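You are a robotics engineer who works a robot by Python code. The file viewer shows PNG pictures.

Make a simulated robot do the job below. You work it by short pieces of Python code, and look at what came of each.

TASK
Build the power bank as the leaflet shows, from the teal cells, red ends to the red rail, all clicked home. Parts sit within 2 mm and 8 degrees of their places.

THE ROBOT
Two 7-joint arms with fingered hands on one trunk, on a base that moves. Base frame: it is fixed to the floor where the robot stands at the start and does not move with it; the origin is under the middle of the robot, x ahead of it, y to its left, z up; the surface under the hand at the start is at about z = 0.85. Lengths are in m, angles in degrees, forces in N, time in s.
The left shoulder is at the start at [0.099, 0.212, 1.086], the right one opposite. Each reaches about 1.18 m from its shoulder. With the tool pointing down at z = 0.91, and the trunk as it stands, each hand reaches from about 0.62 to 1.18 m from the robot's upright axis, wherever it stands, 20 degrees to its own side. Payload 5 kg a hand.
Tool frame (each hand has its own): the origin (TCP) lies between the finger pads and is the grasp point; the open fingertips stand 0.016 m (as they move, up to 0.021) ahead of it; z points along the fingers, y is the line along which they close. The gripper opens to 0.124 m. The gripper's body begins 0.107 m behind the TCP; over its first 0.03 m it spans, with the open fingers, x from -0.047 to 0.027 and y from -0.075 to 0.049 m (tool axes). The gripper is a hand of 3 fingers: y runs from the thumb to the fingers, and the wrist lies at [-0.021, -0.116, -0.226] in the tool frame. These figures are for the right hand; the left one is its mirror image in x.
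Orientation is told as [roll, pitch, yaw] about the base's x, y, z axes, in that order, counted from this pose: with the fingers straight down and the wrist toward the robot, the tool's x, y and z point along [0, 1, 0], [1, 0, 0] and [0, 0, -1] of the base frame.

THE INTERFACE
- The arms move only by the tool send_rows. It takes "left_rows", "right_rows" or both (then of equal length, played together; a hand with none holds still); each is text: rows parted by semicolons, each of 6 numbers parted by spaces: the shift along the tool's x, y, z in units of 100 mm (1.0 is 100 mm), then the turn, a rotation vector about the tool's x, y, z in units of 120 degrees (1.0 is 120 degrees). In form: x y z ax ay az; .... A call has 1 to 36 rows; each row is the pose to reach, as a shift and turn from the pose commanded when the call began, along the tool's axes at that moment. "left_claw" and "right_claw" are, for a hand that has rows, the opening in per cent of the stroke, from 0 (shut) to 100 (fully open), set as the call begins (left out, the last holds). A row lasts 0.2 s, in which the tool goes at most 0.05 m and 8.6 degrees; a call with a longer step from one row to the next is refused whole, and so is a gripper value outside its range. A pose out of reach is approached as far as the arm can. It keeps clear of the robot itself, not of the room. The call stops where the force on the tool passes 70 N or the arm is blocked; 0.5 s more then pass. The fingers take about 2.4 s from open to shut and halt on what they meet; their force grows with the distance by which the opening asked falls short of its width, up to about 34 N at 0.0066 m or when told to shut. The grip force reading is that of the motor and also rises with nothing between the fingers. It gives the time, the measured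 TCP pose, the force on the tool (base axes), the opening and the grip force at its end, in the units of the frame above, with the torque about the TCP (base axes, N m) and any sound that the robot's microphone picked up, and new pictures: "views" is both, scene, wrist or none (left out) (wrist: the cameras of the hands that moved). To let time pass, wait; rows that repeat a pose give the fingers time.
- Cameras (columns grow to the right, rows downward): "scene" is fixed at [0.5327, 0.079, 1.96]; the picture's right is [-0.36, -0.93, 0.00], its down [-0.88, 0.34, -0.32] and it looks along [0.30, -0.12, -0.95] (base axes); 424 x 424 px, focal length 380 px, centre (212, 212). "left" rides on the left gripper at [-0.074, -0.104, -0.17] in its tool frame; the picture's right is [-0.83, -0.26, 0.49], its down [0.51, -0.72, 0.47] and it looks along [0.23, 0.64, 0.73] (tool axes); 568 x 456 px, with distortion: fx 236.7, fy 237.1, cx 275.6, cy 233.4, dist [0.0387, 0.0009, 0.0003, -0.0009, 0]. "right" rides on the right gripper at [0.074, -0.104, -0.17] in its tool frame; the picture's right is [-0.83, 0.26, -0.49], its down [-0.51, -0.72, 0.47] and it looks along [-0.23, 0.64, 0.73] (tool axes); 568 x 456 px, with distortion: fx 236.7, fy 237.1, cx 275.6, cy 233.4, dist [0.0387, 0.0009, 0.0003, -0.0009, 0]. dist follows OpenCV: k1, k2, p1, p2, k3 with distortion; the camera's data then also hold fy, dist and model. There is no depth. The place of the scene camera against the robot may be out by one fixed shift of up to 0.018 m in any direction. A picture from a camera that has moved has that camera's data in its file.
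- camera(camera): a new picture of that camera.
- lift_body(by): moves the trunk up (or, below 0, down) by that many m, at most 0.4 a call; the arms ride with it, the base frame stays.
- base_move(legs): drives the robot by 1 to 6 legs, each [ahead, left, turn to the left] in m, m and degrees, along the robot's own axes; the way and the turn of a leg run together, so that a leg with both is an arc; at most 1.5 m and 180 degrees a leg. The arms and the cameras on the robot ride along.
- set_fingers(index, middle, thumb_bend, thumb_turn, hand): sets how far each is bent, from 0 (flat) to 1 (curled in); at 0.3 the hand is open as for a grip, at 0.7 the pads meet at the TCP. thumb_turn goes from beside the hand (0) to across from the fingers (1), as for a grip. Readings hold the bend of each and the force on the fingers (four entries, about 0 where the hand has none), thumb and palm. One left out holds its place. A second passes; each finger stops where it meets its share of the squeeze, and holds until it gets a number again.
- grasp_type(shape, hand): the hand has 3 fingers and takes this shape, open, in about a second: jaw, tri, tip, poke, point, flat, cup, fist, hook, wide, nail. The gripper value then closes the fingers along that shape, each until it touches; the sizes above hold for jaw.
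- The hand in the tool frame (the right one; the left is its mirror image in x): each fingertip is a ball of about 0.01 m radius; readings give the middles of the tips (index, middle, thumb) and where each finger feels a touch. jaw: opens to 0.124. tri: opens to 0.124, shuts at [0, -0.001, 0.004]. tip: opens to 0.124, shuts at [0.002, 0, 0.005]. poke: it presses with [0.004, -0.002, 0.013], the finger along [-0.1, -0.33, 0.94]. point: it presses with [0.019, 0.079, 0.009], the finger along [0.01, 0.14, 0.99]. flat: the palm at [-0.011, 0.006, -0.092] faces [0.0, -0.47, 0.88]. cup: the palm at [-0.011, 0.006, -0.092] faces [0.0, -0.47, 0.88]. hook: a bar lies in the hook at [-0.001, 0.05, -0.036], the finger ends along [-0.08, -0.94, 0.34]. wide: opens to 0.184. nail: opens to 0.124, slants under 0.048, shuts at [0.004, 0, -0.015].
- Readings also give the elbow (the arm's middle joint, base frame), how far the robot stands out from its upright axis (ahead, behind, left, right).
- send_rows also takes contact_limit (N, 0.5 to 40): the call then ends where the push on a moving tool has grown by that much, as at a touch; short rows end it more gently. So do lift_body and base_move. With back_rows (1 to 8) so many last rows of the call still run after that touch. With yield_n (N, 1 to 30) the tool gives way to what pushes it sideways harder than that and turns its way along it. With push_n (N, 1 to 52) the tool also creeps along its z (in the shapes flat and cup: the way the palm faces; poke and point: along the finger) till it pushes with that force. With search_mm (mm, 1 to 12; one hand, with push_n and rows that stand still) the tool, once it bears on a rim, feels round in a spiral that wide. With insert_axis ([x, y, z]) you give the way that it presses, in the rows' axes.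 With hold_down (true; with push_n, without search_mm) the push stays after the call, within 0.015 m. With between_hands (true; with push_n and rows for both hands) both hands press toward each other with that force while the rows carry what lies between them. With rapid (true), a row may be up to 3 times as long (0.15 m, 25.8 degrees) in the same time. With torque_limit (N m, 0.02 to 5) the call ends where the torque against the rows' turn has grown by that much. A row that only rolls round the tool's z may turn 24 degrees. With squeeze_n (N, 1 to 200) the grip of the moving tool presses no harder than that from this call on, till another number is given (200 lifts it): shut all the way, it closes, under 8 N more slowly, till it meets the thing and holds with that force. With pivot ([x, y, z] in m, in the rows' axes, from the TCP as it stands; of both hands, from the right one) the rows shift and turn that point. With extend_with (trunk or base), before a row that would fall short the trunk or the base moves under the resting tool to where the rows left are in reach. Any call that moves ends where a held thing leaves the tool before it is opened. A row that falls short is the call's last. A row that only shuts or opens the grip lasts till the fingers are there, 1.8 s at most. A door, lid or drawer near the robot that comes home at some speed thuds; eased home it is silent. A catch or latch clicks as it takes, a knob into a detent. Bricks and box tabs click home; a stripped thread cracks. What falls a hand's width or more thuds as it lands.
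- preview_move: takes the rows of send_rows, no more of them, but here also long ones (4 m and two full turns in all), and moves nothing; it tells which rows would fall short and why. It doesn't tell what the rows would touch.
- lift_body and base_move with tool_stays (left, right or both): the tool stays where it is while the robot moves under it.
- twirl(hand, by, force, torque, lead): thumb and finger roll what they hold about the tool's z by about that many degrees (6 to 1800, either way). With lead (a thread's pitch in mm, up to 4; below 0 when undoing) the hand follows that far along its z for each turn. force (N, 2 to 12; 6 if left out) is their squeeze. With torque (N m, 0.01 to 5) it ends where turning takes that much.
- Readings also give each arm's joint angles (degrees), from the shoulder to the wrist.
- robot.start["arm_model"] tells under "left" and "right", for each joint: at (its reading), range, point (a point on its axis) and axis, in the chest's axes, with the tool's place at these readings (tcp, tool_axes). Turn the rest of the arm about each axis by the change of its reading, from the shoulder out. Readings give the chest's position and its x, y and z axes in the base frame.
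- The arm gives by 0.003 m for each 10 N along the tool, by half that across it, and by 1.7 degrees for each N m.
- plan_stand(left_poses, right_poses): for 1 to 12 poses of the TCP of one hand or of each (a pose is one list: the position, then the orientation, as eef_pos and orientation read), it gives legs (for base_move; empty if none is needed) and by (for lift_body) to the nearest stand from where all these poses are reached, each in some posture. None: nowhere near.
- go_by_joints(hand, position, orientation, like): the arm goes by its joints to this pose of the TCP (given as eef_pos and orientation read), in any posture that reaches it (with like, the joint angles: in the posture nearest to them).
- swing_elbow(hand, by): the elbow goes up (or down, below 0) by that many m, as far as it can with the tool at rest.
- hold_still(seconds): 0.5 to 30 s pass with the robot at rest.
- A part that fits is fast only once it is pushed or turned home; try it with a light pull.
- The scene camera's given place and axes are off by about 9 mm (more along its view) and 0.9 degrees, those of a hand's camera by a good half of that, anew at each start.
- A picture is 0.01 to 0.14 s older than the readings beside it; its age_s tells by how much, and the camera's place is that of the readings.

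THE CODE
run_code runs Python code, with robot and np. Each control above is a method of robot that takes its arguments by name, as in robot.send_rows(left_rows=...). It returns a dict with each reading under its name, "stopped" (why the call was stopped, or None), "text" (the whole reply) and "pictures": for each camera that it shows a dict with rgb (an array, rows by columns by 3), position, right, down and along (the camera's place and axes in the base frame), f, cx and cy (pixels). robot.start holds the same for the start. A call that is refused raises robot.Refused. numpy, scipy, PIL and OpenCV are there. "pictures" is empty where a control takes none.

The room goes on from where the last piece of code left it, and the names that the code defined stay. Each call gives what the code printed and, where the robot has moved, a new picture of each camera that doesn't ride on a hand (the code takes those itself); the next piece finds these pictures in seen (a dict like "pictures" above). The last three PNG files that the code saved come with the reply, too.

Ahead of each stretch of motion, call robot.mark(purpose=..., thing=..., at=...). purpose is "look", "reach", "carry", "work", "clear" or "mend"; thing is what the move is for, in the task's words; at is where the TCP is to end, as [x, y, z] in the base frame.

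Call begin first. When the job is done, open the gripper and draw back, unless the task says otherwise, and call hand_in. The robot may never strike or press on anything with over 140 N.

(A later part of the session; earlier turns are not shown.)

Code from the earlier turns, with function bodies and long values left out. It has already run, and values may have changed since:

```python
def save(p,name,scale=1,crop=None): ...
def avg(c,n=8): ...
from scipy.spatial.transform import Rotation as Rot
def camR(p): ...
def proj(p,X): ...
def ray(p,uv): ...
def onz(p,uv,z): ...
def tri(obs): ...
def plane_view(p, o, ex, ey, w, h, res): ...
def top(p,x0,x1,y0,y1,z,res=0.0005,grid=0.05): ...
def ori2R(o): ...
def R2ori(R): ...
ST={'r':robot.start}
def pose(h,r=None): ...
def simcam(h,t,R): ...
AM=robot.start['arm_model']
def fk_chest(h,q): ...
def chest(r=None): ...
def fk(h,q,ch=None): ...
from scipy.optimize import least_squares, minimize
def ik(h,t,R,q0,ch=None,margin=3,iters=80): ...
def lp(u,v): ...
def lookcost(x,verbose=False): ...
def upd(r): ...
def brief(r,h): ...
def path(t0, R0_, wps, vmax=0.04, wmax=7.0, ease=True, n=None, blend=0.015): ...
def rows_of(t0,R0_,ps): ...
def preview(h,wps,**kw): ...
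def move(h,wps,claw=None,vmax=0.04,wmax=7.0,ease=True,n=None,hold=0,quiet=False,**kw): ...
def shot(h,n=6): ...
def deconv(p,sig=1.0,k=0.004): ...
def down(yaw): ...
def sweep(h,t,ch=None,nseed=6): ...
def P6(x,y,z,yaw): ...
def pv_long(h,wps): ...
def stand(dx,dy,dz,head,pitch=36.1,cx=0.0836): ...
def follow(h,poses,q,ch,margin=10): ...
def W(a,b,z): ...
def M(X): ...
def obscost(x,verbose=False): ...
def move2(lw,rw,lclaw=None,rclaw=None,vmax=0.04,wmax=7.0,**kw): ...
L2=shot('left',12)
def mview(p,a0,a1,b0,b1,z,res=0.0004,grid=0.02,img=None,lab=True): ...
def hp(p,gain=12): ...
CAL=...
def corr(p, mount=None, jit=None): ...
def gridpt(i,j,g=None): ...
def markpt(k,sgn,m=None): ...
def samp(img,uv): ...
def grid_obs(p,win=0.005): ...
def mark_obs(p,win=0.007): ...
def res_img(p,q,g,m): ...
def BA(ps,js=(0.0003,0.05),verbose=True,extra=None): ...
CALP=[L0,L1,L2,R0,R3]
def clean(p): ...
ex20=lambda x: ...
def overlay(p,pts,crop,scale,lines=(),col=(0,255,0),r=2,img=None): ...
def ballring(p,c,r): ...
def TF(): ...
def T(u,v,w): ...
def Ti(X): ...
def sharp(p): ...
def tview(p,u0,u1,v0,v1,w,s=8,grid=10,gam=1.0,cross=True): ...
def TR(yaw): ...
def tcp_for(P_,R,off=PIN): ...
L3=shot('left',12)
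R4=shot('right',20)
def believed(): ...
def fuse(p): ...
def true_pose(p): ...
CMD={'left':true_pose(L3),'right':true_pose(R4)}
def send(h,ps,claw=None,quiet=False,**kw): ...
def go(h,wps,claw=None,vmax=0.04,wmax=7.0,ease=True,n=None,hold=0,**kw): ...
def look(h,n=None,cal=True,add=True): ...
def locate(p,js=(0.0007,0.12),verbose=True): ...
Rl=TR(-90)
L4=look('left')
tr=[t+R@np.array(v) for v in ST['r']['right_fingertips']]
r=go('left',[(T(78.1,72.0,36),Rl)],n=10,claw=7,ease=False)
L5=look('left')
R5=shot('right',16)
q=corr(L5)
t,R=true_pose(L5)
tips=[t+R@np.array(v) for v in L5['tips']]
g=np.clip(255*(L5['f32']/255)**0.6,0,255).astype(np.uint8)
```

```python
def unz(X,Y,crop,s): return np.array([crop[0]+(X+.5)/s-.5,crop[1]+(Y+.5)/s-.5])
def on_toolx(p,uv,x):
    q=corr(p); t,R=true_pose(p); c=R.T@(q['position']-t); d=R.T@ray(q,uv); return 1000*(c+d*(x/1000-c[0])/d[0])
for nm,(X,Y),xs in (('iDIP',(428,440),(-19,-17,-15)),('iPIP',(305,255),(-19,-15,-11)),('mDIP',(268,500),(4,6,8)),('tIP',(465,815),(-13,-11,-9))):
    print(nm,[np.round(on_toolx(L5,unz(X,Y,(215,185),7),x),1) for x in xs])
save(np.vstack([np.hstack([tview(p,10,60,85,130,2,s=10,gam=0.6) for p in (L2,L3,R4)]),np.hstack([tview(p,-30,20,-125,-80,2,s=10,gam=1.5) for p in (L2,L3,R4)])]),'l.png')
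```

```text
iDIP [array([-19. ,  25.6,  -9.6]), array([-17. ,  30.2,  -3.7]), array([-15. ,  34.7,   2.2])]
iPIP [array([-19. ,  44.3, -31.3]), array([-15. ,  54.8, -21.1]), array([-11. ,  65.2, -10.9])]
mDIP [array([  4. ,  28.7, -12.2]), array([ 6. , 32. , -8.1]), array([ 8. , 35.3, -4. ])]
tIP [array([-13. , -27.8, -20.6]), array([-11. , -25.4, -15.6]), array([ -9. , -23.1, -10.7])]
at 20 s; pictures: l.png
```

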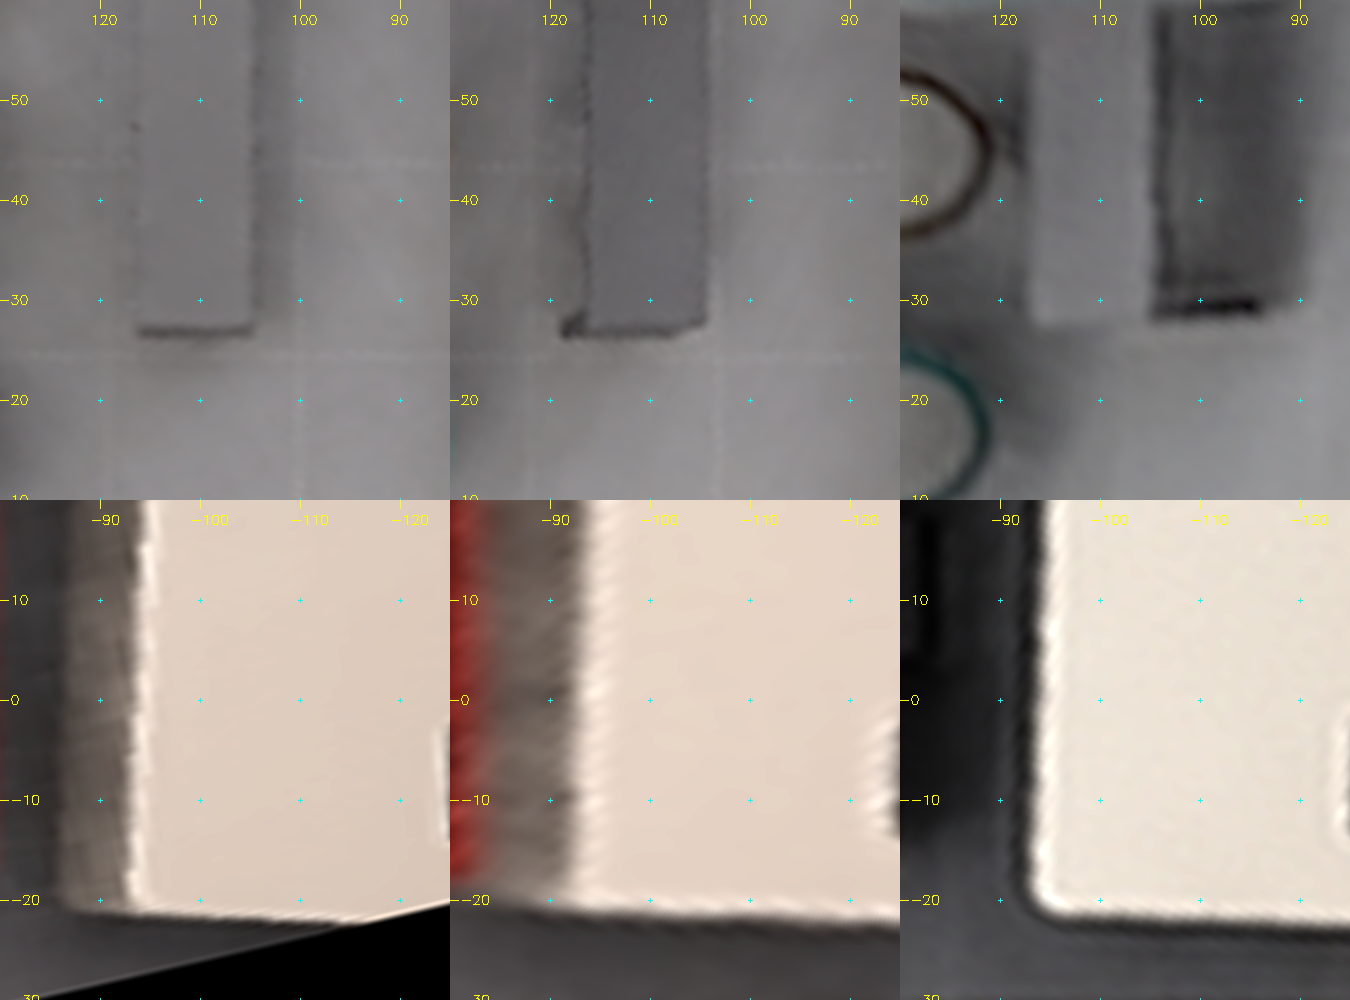

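```python
def pv(h,wps,**kw):
    t0,R0_=CMD[h]; ps=path(t0,R0_,wps,**kw)
    r=robot.preview_move(**{h+'_rows':rows_of(t0,R0_,ps[:36])}); print(len(ps),r['text'].split('\n')[0][:500]); return 'every row is in reach' in r['text']
wps=[(T(75,72.5,40),TR(0)),(T(71.1,73.35,32),TR(90))]
if pv('left',wps+[(T(71.1,73.35,11),TR(90)),(T(75,37,24),TR(90))],wmax=8):
    robot.mark(purpose='reach',thing='the black rail',at=[float(v) for v in T(71.1,73.35,11)])
    r=go('left',wps,wmax=8)
    print(r['left_joint angles'],r['left_elbow'],r['chest position'])
    L6=look('left'); R6=look('right')
    BA(CALP,js=(0.0005,0.07),extra=ex20)
    print(Ti(true_pose(L6)[0]),R2ori(true_pose(L6)[1]))
    save(L6,'l.png',2.5); save(sharp(R6),'r.png',5,(0,0,290,200))
```

```text
25 left hand would fall short: row 24, 25 (row 24: joint 6, 7 at its end (1 is at the shoulder); short by 0.002 m and 29.0 degrees; another posture of the arm reaches the last pose; with extend_with the robot looks for a place from which the rows are in reach)
at 20 s; pictures: scene
```

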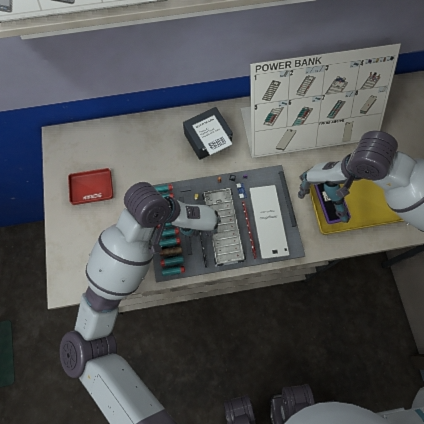

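```python
def family(h,t,R,ch=None,n=40,seed=0):
    rg=np.array(AM[h]['range']); rng=np.random.default_rng(seed); out=[]
    for s in range(n):
        q0=np.r_[[125,35,-90,85]+rng.normal(size=4)*[20,15,35,15],rng.uniform(rg[4:,0],rg[4:,1])]
        q,e=ik(h,np.array(t),R,q0,ch,margin=1,iters=40)
        if e<1e-3:
            m=np.minimum(q-rg[:,0],rg[:,1]-q).min(); out.append((m,q,fk(h,q,ch)[2][3]))
    return out
def show(h,t,R,ch=None,n=40):
    f=family(h,t,R,ch,n)
    for sg in (-1,1):
        g=sorted([a for a in f if np.sign(a[1][5])==sg],key=lambda a:-a[0])
        print('    j6',sg,[(round(a[0]),np.round(a[1]).astype(int).tolist(),round(a[2][2],2)) for a in g[:2]])
for nm,pt in (('black rail',T(71,73,11)),('cell2',T(18,165,10)),('cell7',T(168,165,10)),('lid',T(95,-137,5)),('tray near',T(0,0,25))):
    for yaw in (90,-90):
        print(nm,yaw); show('left',pt,TR(yaw))
```

```text
black rail 90
    j6 -1 [(10, [154, 26, -123, 109, 98, -100, 162], np.float64(1.28)), (5, [146, 30, -112, 109, 92, -110, 163], np.float64(1.22))]
    j6 1 [(13, [153, 27, -121, 109, -83, 102, -18], np.float64(1.27)), (12, [152, 28, -120, 109, -84, 103, -18], np.float64(1.26))]
black rail -90
    j6 -1 [(38, [110, 52, -66, 106, 107, -74, -40], np.float64(1.01)), (38, [107, 52, -62, 106, 105, -76, -39], np.float64(0.99))]
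    j6 1 [(37, [128, 55, -90, 106, -64, 63, 135], np.float64(1.1)), (34, [118, 54, -77, 106, -69, 69, 138], np.float64(1.05))]
cell2 90
    j6 -1 [(10, [155, 41, -122, 120, 92, -104, 162], np.float64(1.25)), (3, [146, 44, -111, 120, 87, -112, 162], np.float64(1.2))]
    j6 1 [(13, [157, 40, -125, 120, -87, 102, -18], np.float64(1.27)), (13, [157, 40, -124, 120, -88, 102, -18], np.float64(1.27))]
cell2 -90
    j6 -1 [(32, [95, 62, -49, 112, 107, -81, -44], np.float64(0.98)), (32, [108, 65, -66, 112, 112, -74, -47], np.float64(1.03))]
    j6 1 [(32, [138, 67, -103, 112, -57, 62, 127], np.float64(1.12)), (32, [122, 67, -83, 112, -63, 68, 131], np.float64(1.07))]
cell7 90
    j6 -1 [(17, [153, 30, -127, 96, 91, -98, 146], np.float64(1.26)), (7, [143, 35, -112, 96, 83, -108, 146], np.float64(1.19))]
    j6 1 [(16, [152, 31, -125, 96, -90, 99, -34], np.float64(1.25)), (15, [152, 31, -124, 96, -90, 100, -34], np.float64(1.25))]
cell7 -90
    j6 -1 [(34, [111, 50, -65, 87, 110, -81, -56], np.float64(1.01)), (33, [137, 52, -104, 87, 130, -66, -65], np.float64(1.14))]
    j6 1 [(39, [119, 52, -78, 87, -64, 76, 122], np.float64(1.06)), (38, [117, 52, -75, 87, -65, 77, 122], np.float64(1.05))]
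lid 90
    j6 -1 [(9, [155, -1, -125, 89, 113, -96, 163], np.float64(1.3)), (5, [145, 5, -112, 89, 102, -107, 167], np.float64(1.23))]
    j6 1 [(15, [151, 2, -120, 89, -71, 100, -15], np.float64(1.27)), (14, [156, -1, -126, 89, -66, 95, -18], np.float64(1.3))]
lid -90
    j6 -1 [(45, [114, 31, -72, 99, 97, -69, -26], np.float64(1.01)), (45, [113, 30, -71, 99, 96, -70, -26], np.float64(1.0))]
    j6 1 [(28, [142, 30, -109, 99, -57, 45, 144], np.float64(1.19)), (28, [142, 30, -110, 99, -56, 44, 143], np.float64(1.19))]
tray near 90
    j6 -1 [(1, [169, 11, -133, 115, 115, -85, 167], np.float64(1.39)), (1, [161, 17, -125, 115, 109, -95, 171], np.float64(1.34))]
    j6 1 [(14, [156, 20, -119, 115, -74, 100, -7], np.float64(1.3)), (14, [156, 21, -118, 115, -75, 101, -7], np.float64(1.3))]
tray near -90
    j6 -1 [(26, [111, 50, -67, 118, 102, -71, -26], np.float64(1.01)), (26, [107, 49, -62, 118, 100, -73, -25], np.float64(0.99))]
    j6 1 [(26, [144, 51, -107, 118, -62, 50, 145], np.float64(1.17)), (26, [144, 51, -108, 118, -61, 50, 145], np.float64(1.18))]
at 20 s; pictures: none, as the robot has not moved
```

```python
robot.mark(purpose='reach',thing='the black rail',at=[float(v) for v in T(71.1,73.35,11)])
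r=upd(robot.swing_elbow(hand='left',by=0.38))
print(r['stopped'],r['left_joint angles'],r['left_elbow'],r['chest position'],Ti(r['left_eef_pos']),r['left_orientation'],r['time_s'])
L6=look('left')
wps=[(T(75,72.5,40),TR(0)),(T(71.1,73.35,32),TR(90))]
pv('left',wps+[(T(71.1,73.35,11),TR(90)),(T(75,37,24),TR(90))],wmax=8)
```

```text
None [157.7, 47.6, -127.6, 104.9, 140.3, -48.8, -59.5] [0.6126, 0.4547, 1.2478] [0.1998, -0.0248, 1.0986] [78.3528 71.102  36.3613] [0.1, -0.1, -100.6] 23.7
pic 14 left 48 4 med 0.07 jit [-0.49  0.12  0.12] [-0.08 -0.01  0.04] sd [0.07 0.07 0.18] | T [78.09 71.02 35.45] [   0.12   -0.11 -100.56] | true-cmd [-0.01 -0.98 -0.55] [-0.13 -0.09 -0.18]
25 left hand would fall short: row 24, 25 (row 24: joint 6, 7 at its end (1 is at the shoulder); short by 0.002 m and 29.0 degrees; another posture of the arm reaches the last pose; with extend_with the robot looks for a place from which the rows are in reach)
at 24 s; pictures: scene
```

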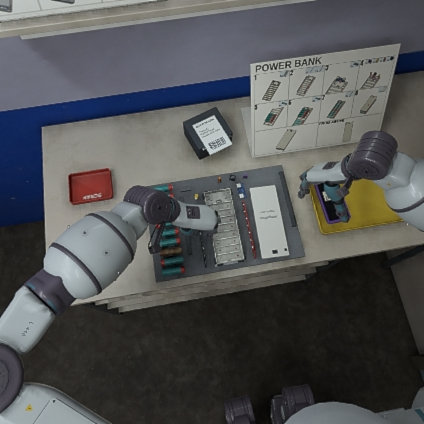

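```python
def rows_of(t0,R0_,ps):
    out=[]; prev=np.zeros(3)
    for t,R in ps:
        d=R0_.T@(t-t0)*10; a=np.degrees(Rot.from_matrix(R0_.T@R).as_rotvec()); n=np.linalg.norm(a)
        if n>90:
            b=a*(1-360/n)
            if np.linalg.norm(b-prev)<np.linalg.norm(a-prev): a=b
        prev=a; out.append(' '.join('%.5f'%v for v in np.r_[d,a/120]))
    return '; '.join(out)
if pv('left',wps+[(T(71.1,73.35,11),TR(90)),(T(75,37,24),TR(90))],wmax=8):
    r=go('left',wps,wmax=8)
    print(r['left_joint angles'],r['left_elbow'],r['chest position'])
    L7=look('left'); R6=look('right')
    BA(CALP,js=(0.0005,0.07),extra=ex20)
    print(Ti(true_pose(L7)[0]),R2ori(true_pose(L7)[1]))
    save(L7,'l.png',2.5); save(sharp(R6),'r.png',5,(0,0,290,200))
```

```text
25 every row is in reach
t 28.9 stop: None | left T [72.  70.9 31.7] z 0.8995 [0.0, 0.0, 79.5] F [0.7, 0.1, 0.4] open 0.0084 g 0.0 [0.0, 0.0, 0.0, 0.0, 0.0, 0.0]
[150.9, 29.3, -115.2, 108.7, 95.6, -107.3, 161.8] [0.6848, 0.3093, 1.2509] [0.201, -0.0253, 1.0965]
pic 15 left 21 7 med 0.09 jit [-0.22  0.65 -0.17] [-0.01 -0.09  0.02] sd [0.07 0.07 0.16] | T [71.24 72.07 31.22] [-0.13  0.02 79.52] | true-cmd [ 0.14 -1.28 -0.78] [-0.04 -0.13 -0.1 ]
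pic 16 right 51 8 med 0.07 jit [-0.49  0.65 -0.75] [ 0.04 -0.08 -0.04] sd [0.15 0.11 0.24] | T [  80.48 -276.94   87.9 ] [ 6.64 24.76 22.28] | true-cmd [-0.3  -0.61 -1.24] [0.02 0.02 0.02]
0 left 8 med|r| 0.11 [0.02 0.1  0.08] [-0.016 -0.008  0.003]
4 left 33 med|r| 0.10 [-0.48 -0.42 -0.22] [-0.004  0.025 -0.057]
6 left 80 med|r| 0.07 [ 0.11 -0.13  0.11] [0.003 0.04  0.009]
1 right 55 med|r| 0.12 [-0.13  0.6   0.32] [ 0.015 -0.018  0.019]
7 right 63 med|r| 0.13 [ 0.08 -0.04  0.33] [-0.092  0.11   0.069]
8 left 28 med|r| 0.09 [ 0.06 -0.23 -0.41] [ 0.056 -0.052  0.   ]
9 right 70 med|r| 0.07 [ 0.39 -0.8  -0.27] [ 0.02  -0.058 -0.083]
10 left 35 med|r| 0.11 [ 0.94 -0.16  0.85] [-0.064 -0.014 -0.001]
12 left 55 med|r| 0.08 [-0.34  0.29  0.02] [-0.019 -0.019  0.029]
14 left 56 med|r| 0.07 [-0.34  0.04 -0.08] [-0.027  0.004  0.012]
15 left 35 med|r| 0.09 [-0.03  0.27 -0.28] [-0.013 -0.039  0.007]
16 right 67 med|r| 0.07 [-0.27  0.47 -0.43] [ 0.018 -0.038 -0.023]
cost 370.59517913085483
left [-1.57 -4.13 -1.    5.99 -4.21 -1.14] +- [0.69 0.68 0.98 1.11 1.03 1.41]
right [-2.97 -7.52 -0.68  3.48 -5.44 -5.06] +- [0.74 0.55 1.19 1.02 0.89 1.81]
grid [-130.7   220.44   20.     20.      2.05  859.53] +- [0.28 0.24 0.   0.   1.85 1.29]
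marks [-96.32   0.94  22.21  24.3   24.3    2.41 867.6 ] +- [0.29 0.24 0.01 0.01 0.01 1.94 1.29]
[71.3724 71.9218 31.3482] [-0.0827  0.0351 79.5056]
at 29 s; pictures: scene, l.png, r.png
```

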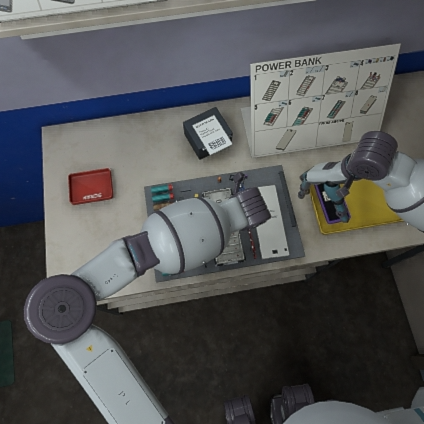

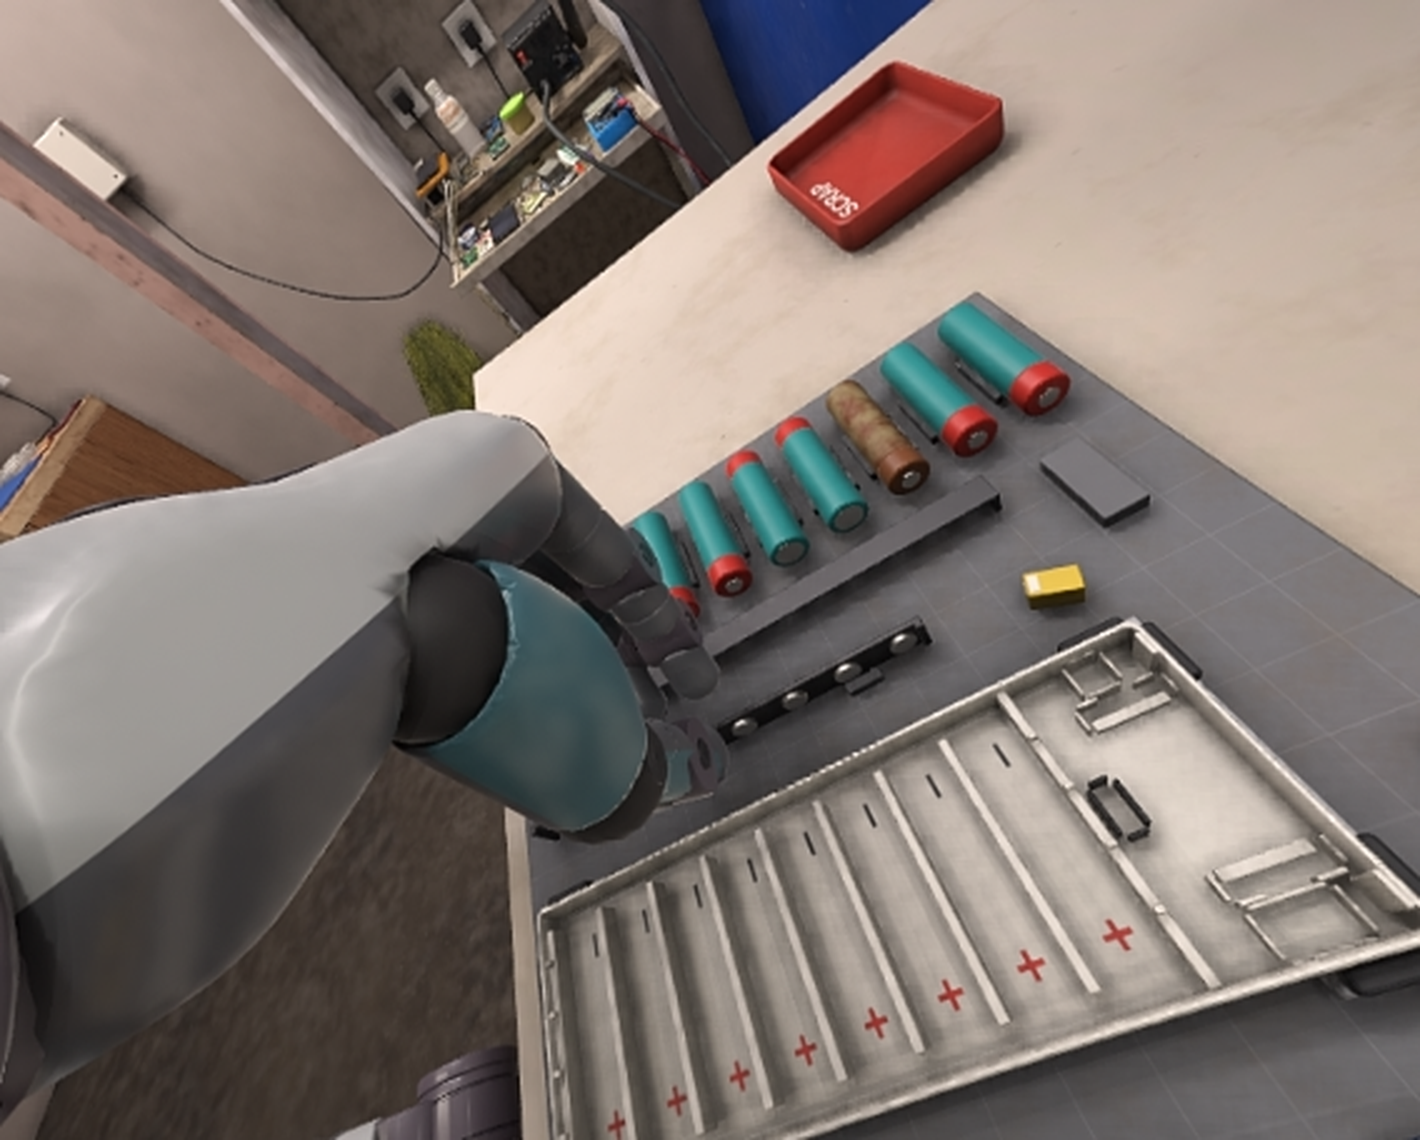

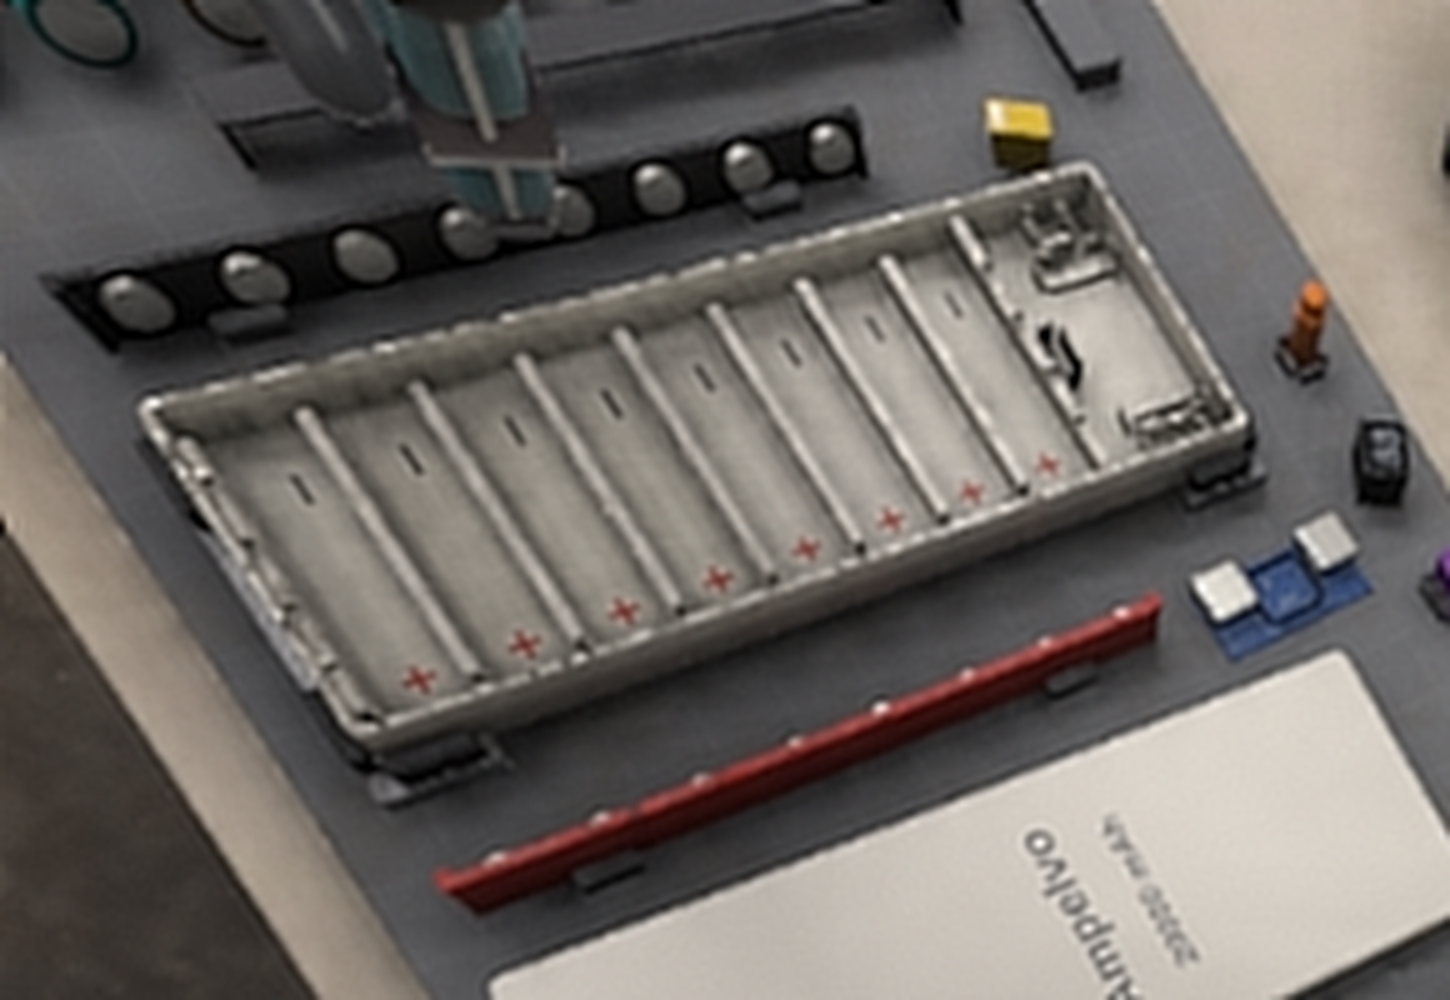

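```python
CMD['left']=true_pose(L7)
save(L7,'l.png',8,(385,215,568,415))
save(np.vstack([tview(L7,155,215,-45,45,w,s=14) for w in (0,9)]),'l2.png')
print(Ti(corr(L7)['position']))
```

```text
[145.7263 -29.3767 204.9854]
at 29 s; pictures: l.png, l2.png
```

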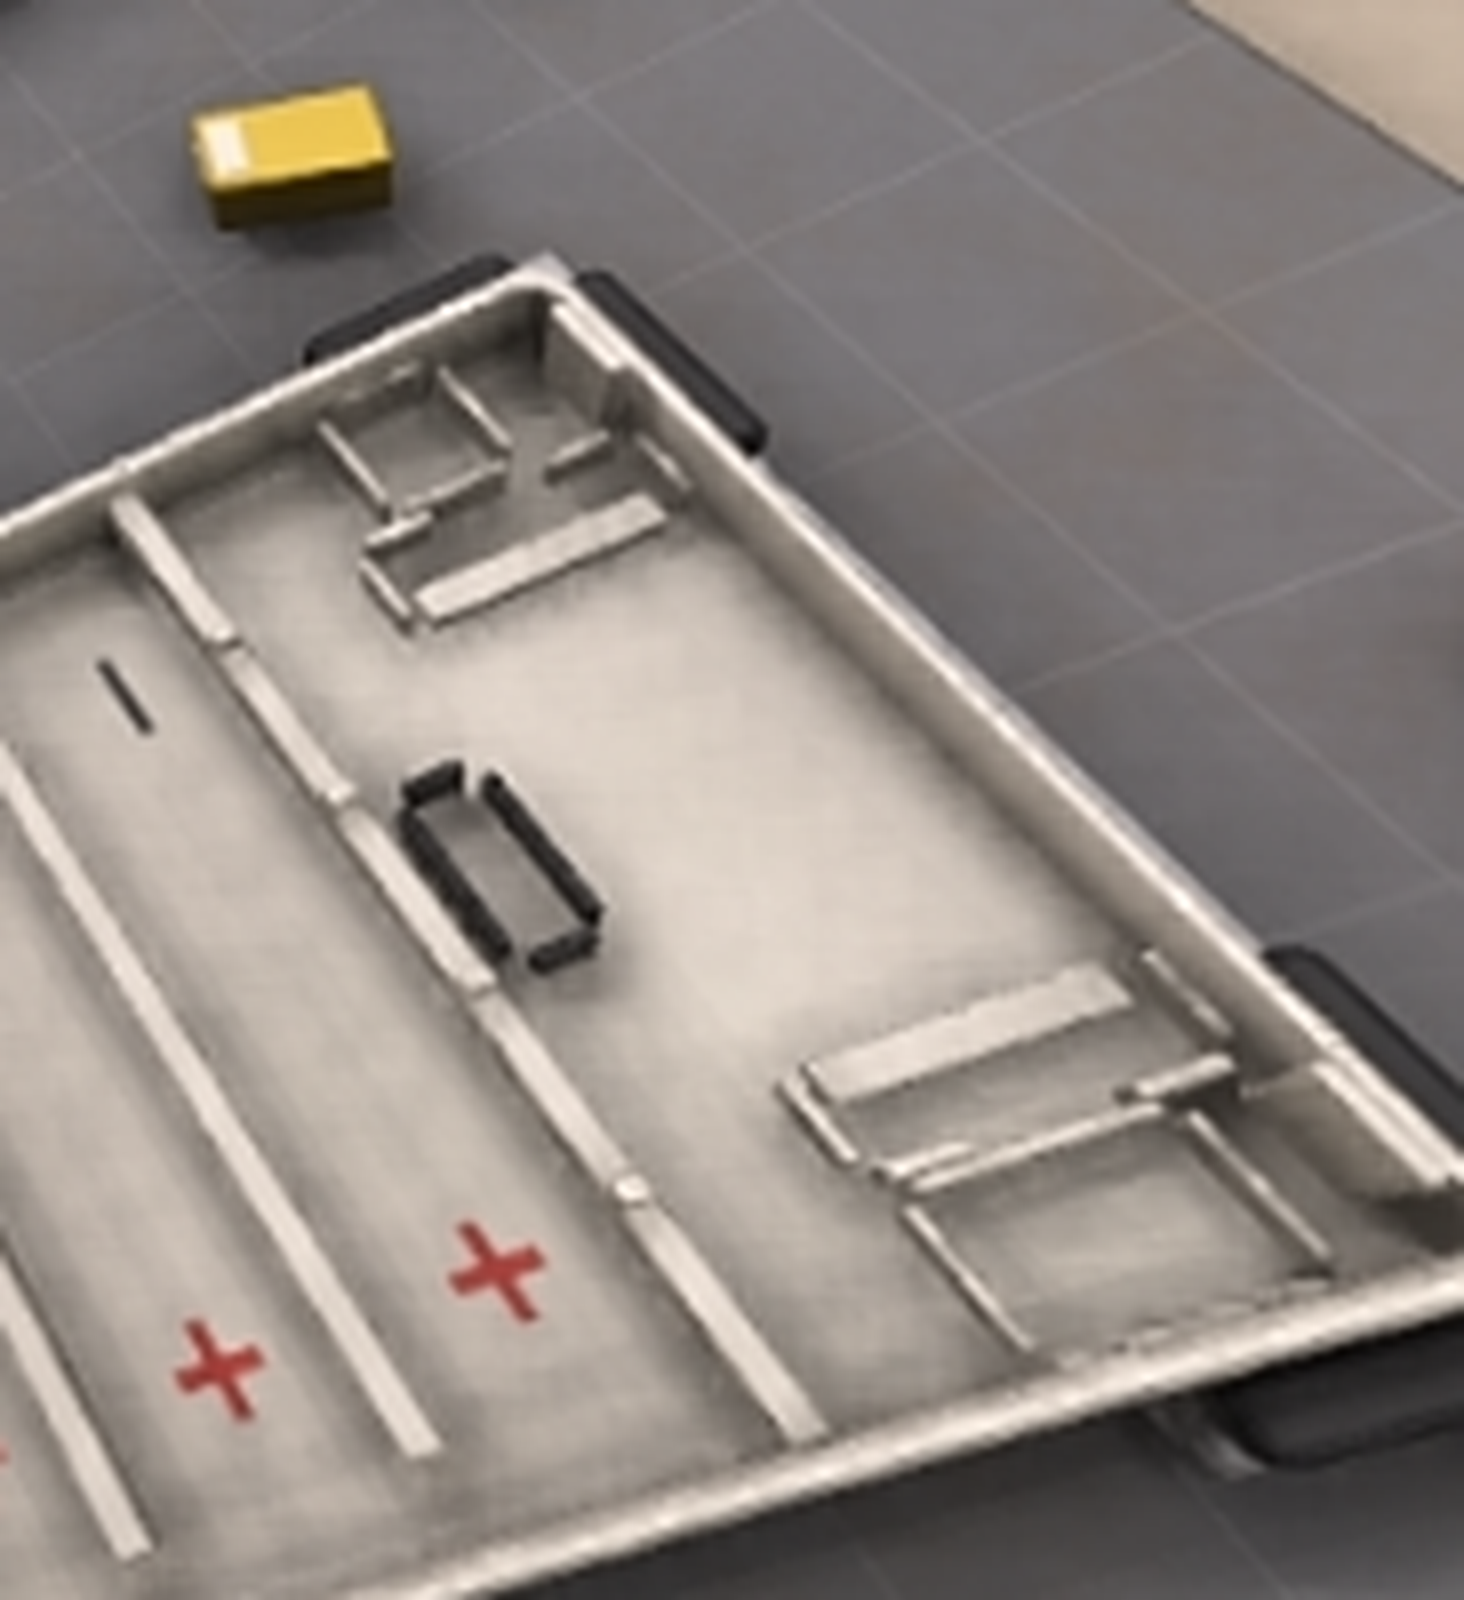

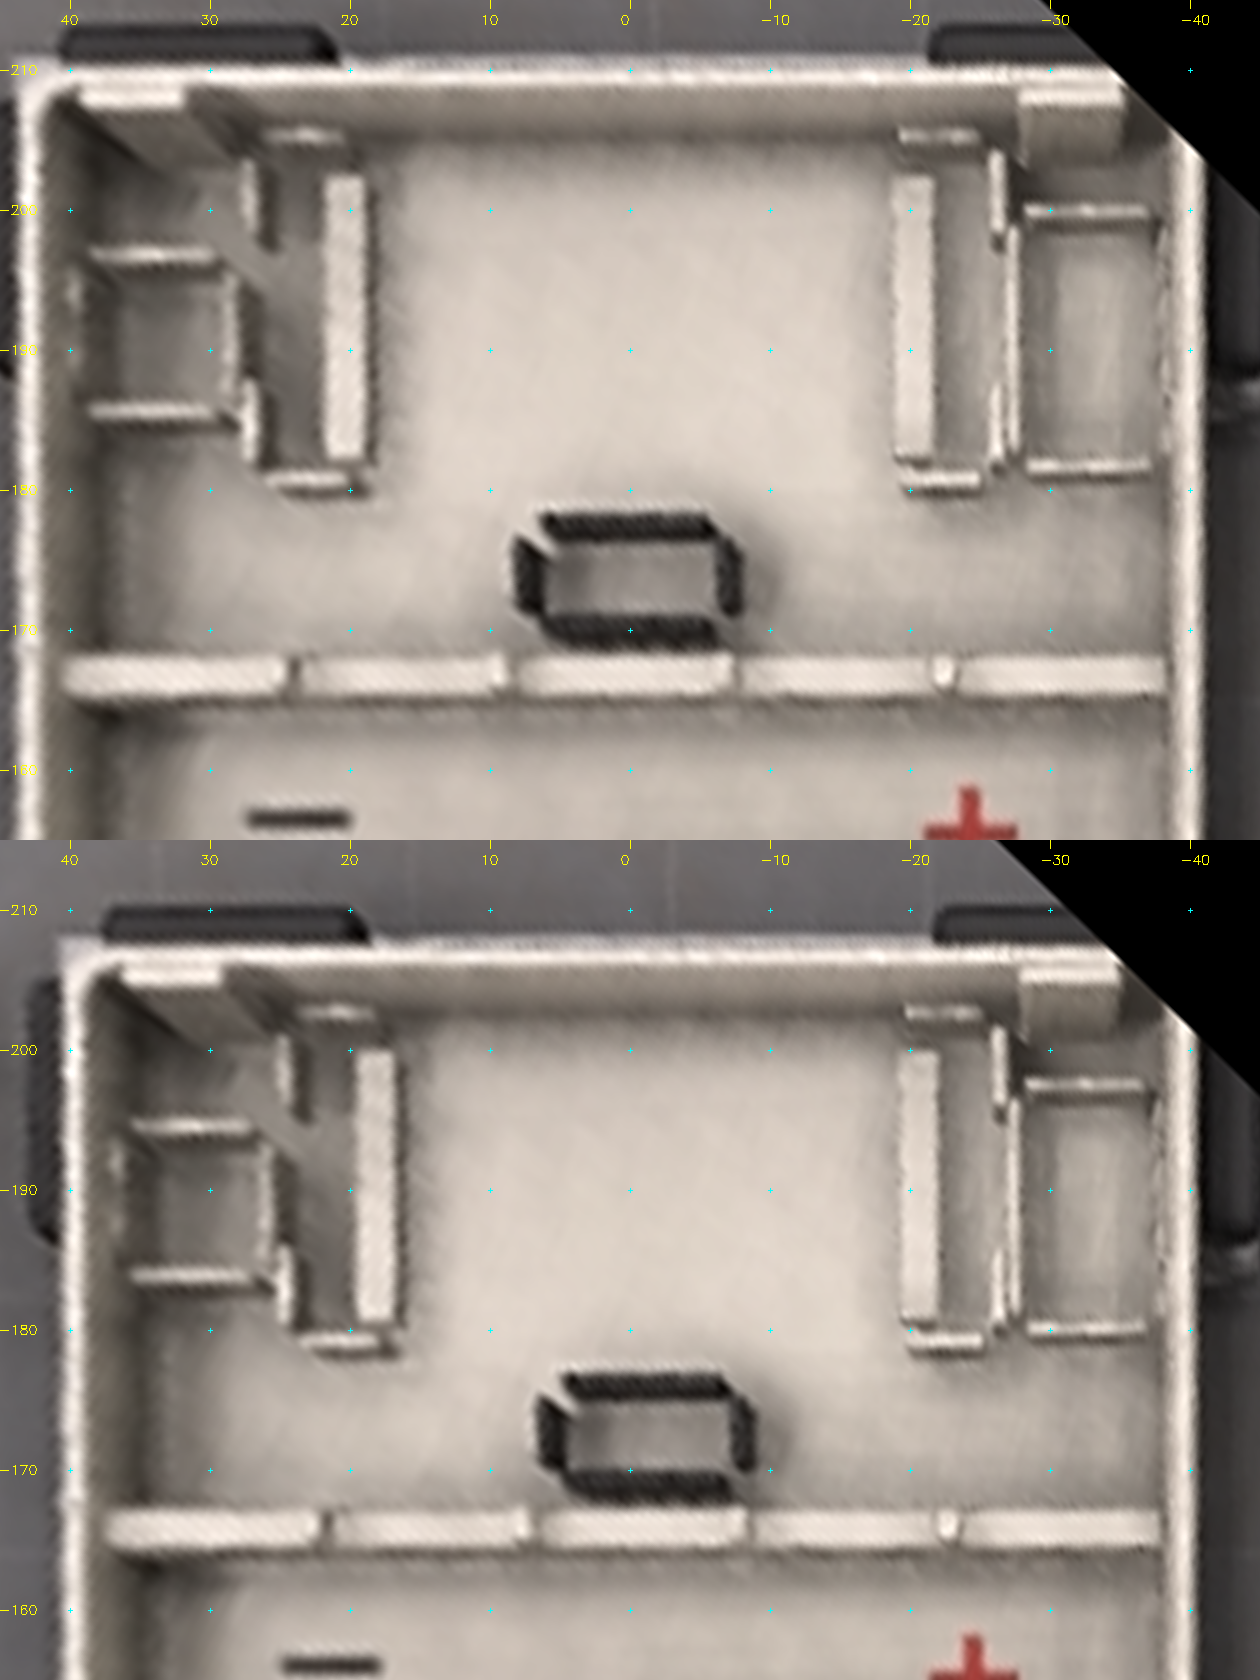

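```python
Rl=TR(90)
robot.mark(purpose='reach',thing='the black rail',at=[float(v) for v in T(72.3,73.35,10.3)])
r=go('left',[(T(72.3,73.35,25),Rl,0.004),(T(72.3,73.35,10.3),Rl,0.003)],contact_limit=3)
L8=look('left'); print(r['left_fingertips'])
save(L8,'l.png',6,(200,200,400,350)); R7=look('right'); save(sharp(R7),'r.png',7,(0,0,200,100))
```

```text
t 30.7 stop: None | left T [73.1 74.8 10.7] z 0.8783 [0.0, -0.1, 79.3] F [0.5, 0.4, 0.4] open 0.0084 g 0.2 [0.0, 0.0, 0.0, 0.0, 0.1, 0.0]
pic 17 left 22 6 med 0.13 jit [-0.15 -0.84  0.23] [-0.13 -0.07  0.01] sd [0.05 0.04 0.16] | T [72.3  74.37 10.37] [-0.07  0.03 79.35] | true-cmd [-0.    1.02  0.07] [-0.04 -0.06 -0.29]
[[-0.0084, 0.0138, 0.0047], [0.016, 0.0136, 0.0057], [0.0, -0.0154, 0.0039]]
pic 18 right 52 7 med 0.07 jit [ 0.3  -0.29 -0.44] [ 0.   -0.08 -0.04] sd [0.15 0.11 0.25] | T [  80.67 -276.42   89.57] [ 6.58 24.77 22.26] | true-cmd [ 0.11 -0.27  0.19] [-0.03  0.01  0.02]
at 31 s; pictures: scene, l.png, r.png
```

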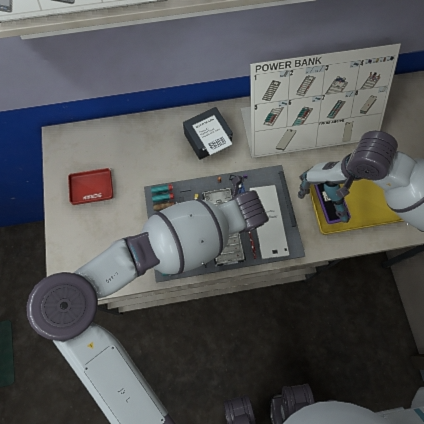

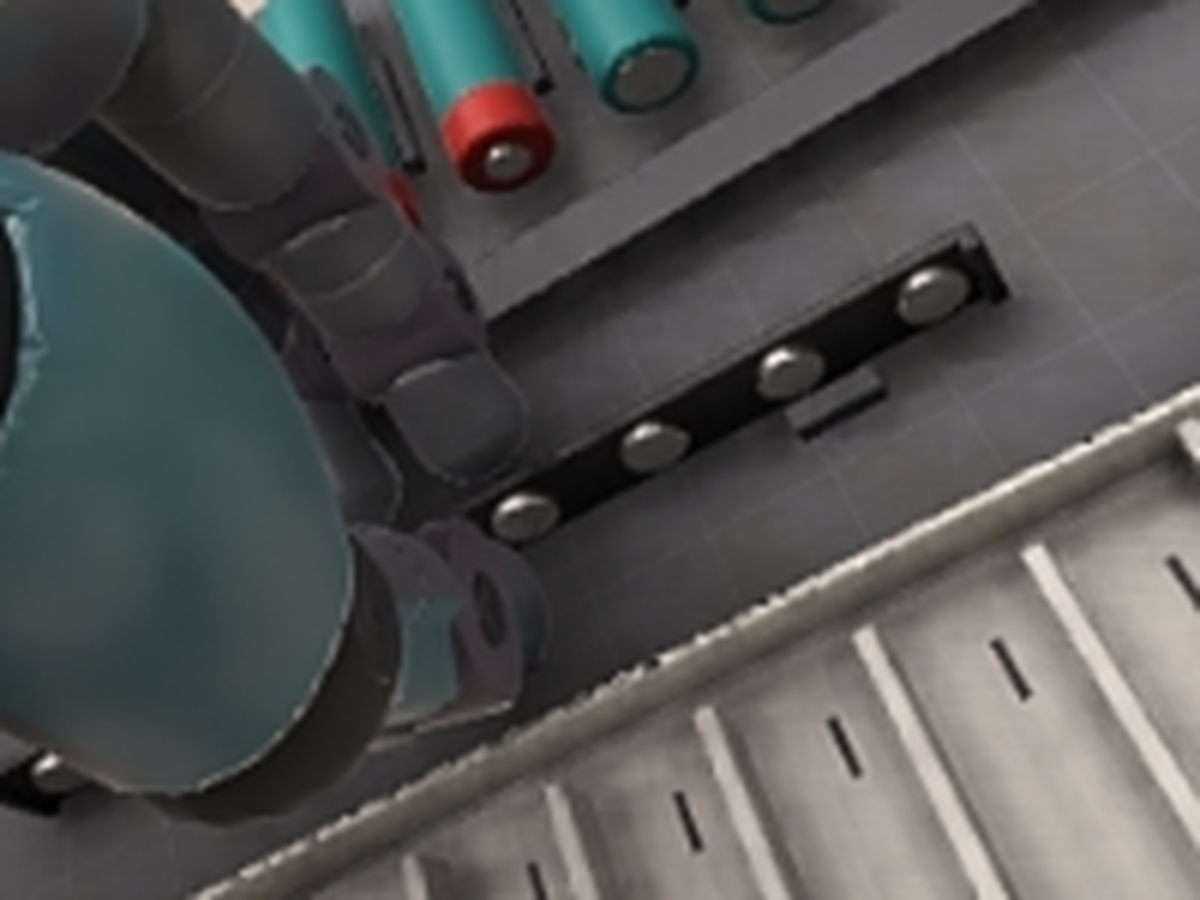

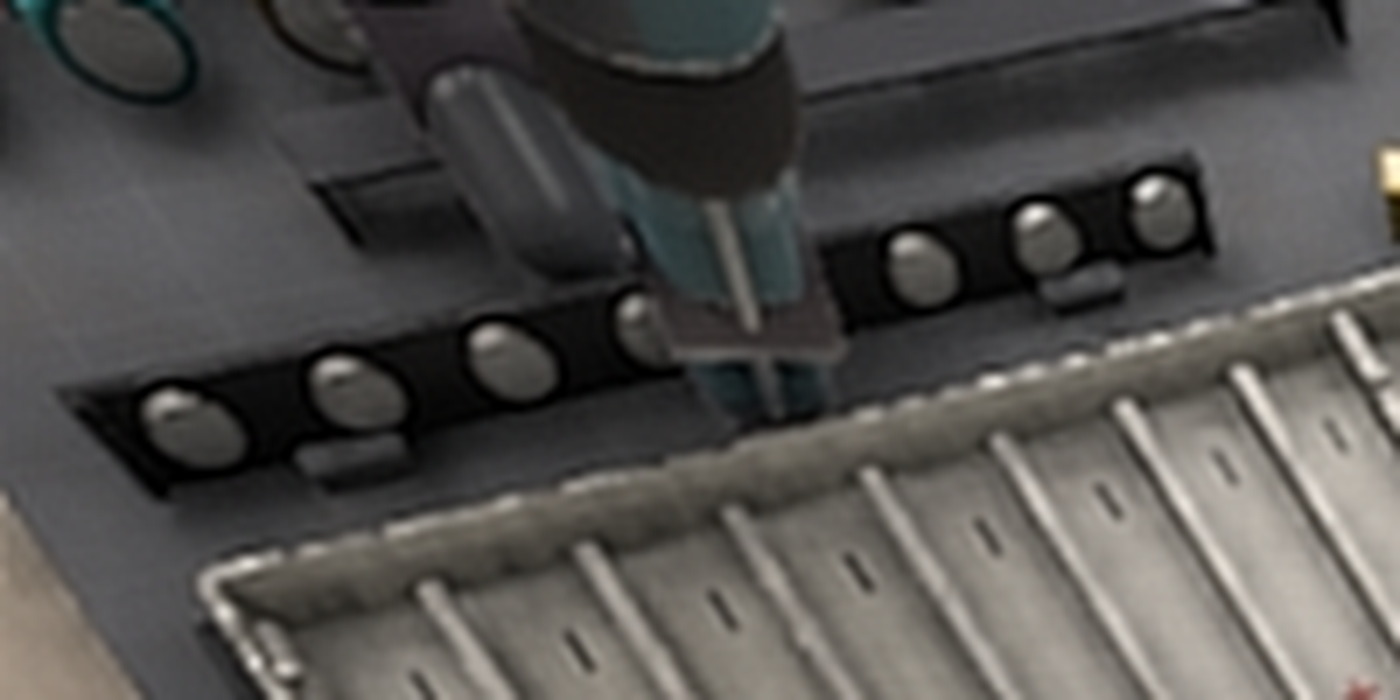

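```python
CMD['left']=true_pose(L8)
r=go('left',[(T(72.3,73.35,10.3),Rl)],n=1)
r=go('left',[(T(72.3,73.35,10.3),Rl)],n=3,claw=0,squeeze_n=12)
print(r['left_fingertips'])
L9=look('left'); R8=look('right')
save(L9,'l.png',6,(200,200,400,350)); save(sharp(R8),'r.png',7,(0,0,200,100))
```

```text
t 31.2 stop: None | left T [72.7 73.5  9.6] z 0.8772 [-0.1, -0.1, 79.9] F [0.1, -0.5, 0.6] open 0.0084 g 0.0 [0.0, 0.0, 0.0, 0.0, 0.1, 0.1]
t 32.4 stop: None | left T [72.6 73.4  9.7] z 0.8773 [0.0, 0.0, 79.8] F [-0.9, -1.3, 0.9] open 0.0 g 11.6 [6.8, 3.8, 0.0, 0.1, 11.2, 0.1]
   > left_mean force: [-0.11, -0.27, 0.04]
   > left_touch: [[-0.0095, 0.0022, 0.004], [0.015, 0.0022, 0.004], [-0.0003, -0.0037, 0.0041]]
   > right_mean force: [0.15, 0.19, 0.0]
[[-0.009, 0.0089, 0.0053], [0.0145, 0.01, 0.0053], [-0.0006, -0.0111, 0.0035]]
pic 19 left 22 6 med 0.10 jit [-0.16 -0.24  0.21] [-0.11 -0.11  0.02] sd [0.05 0.04 0.15] | T [71.92 73.05  9.47] [-0.1   0.1  79.81] | true-cmd [-0.38 -0.3  -0.83] [-0.12 -0.08  0.18]
pic 20 right 51 7 med 0.06 jit [ 0.06 -0.7  -0.56] [-0.03 -0.04 -0.07] sd [0.15 0.11 0.25] | T [  80.55 -276.57   89.71] [ 6.57 24.77 22.25] | true-cmd [-0.02 -0.43  0.34] [-0.04  0.01  0.03]
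at 32 s; pictures: scene, l.png, r.png
```

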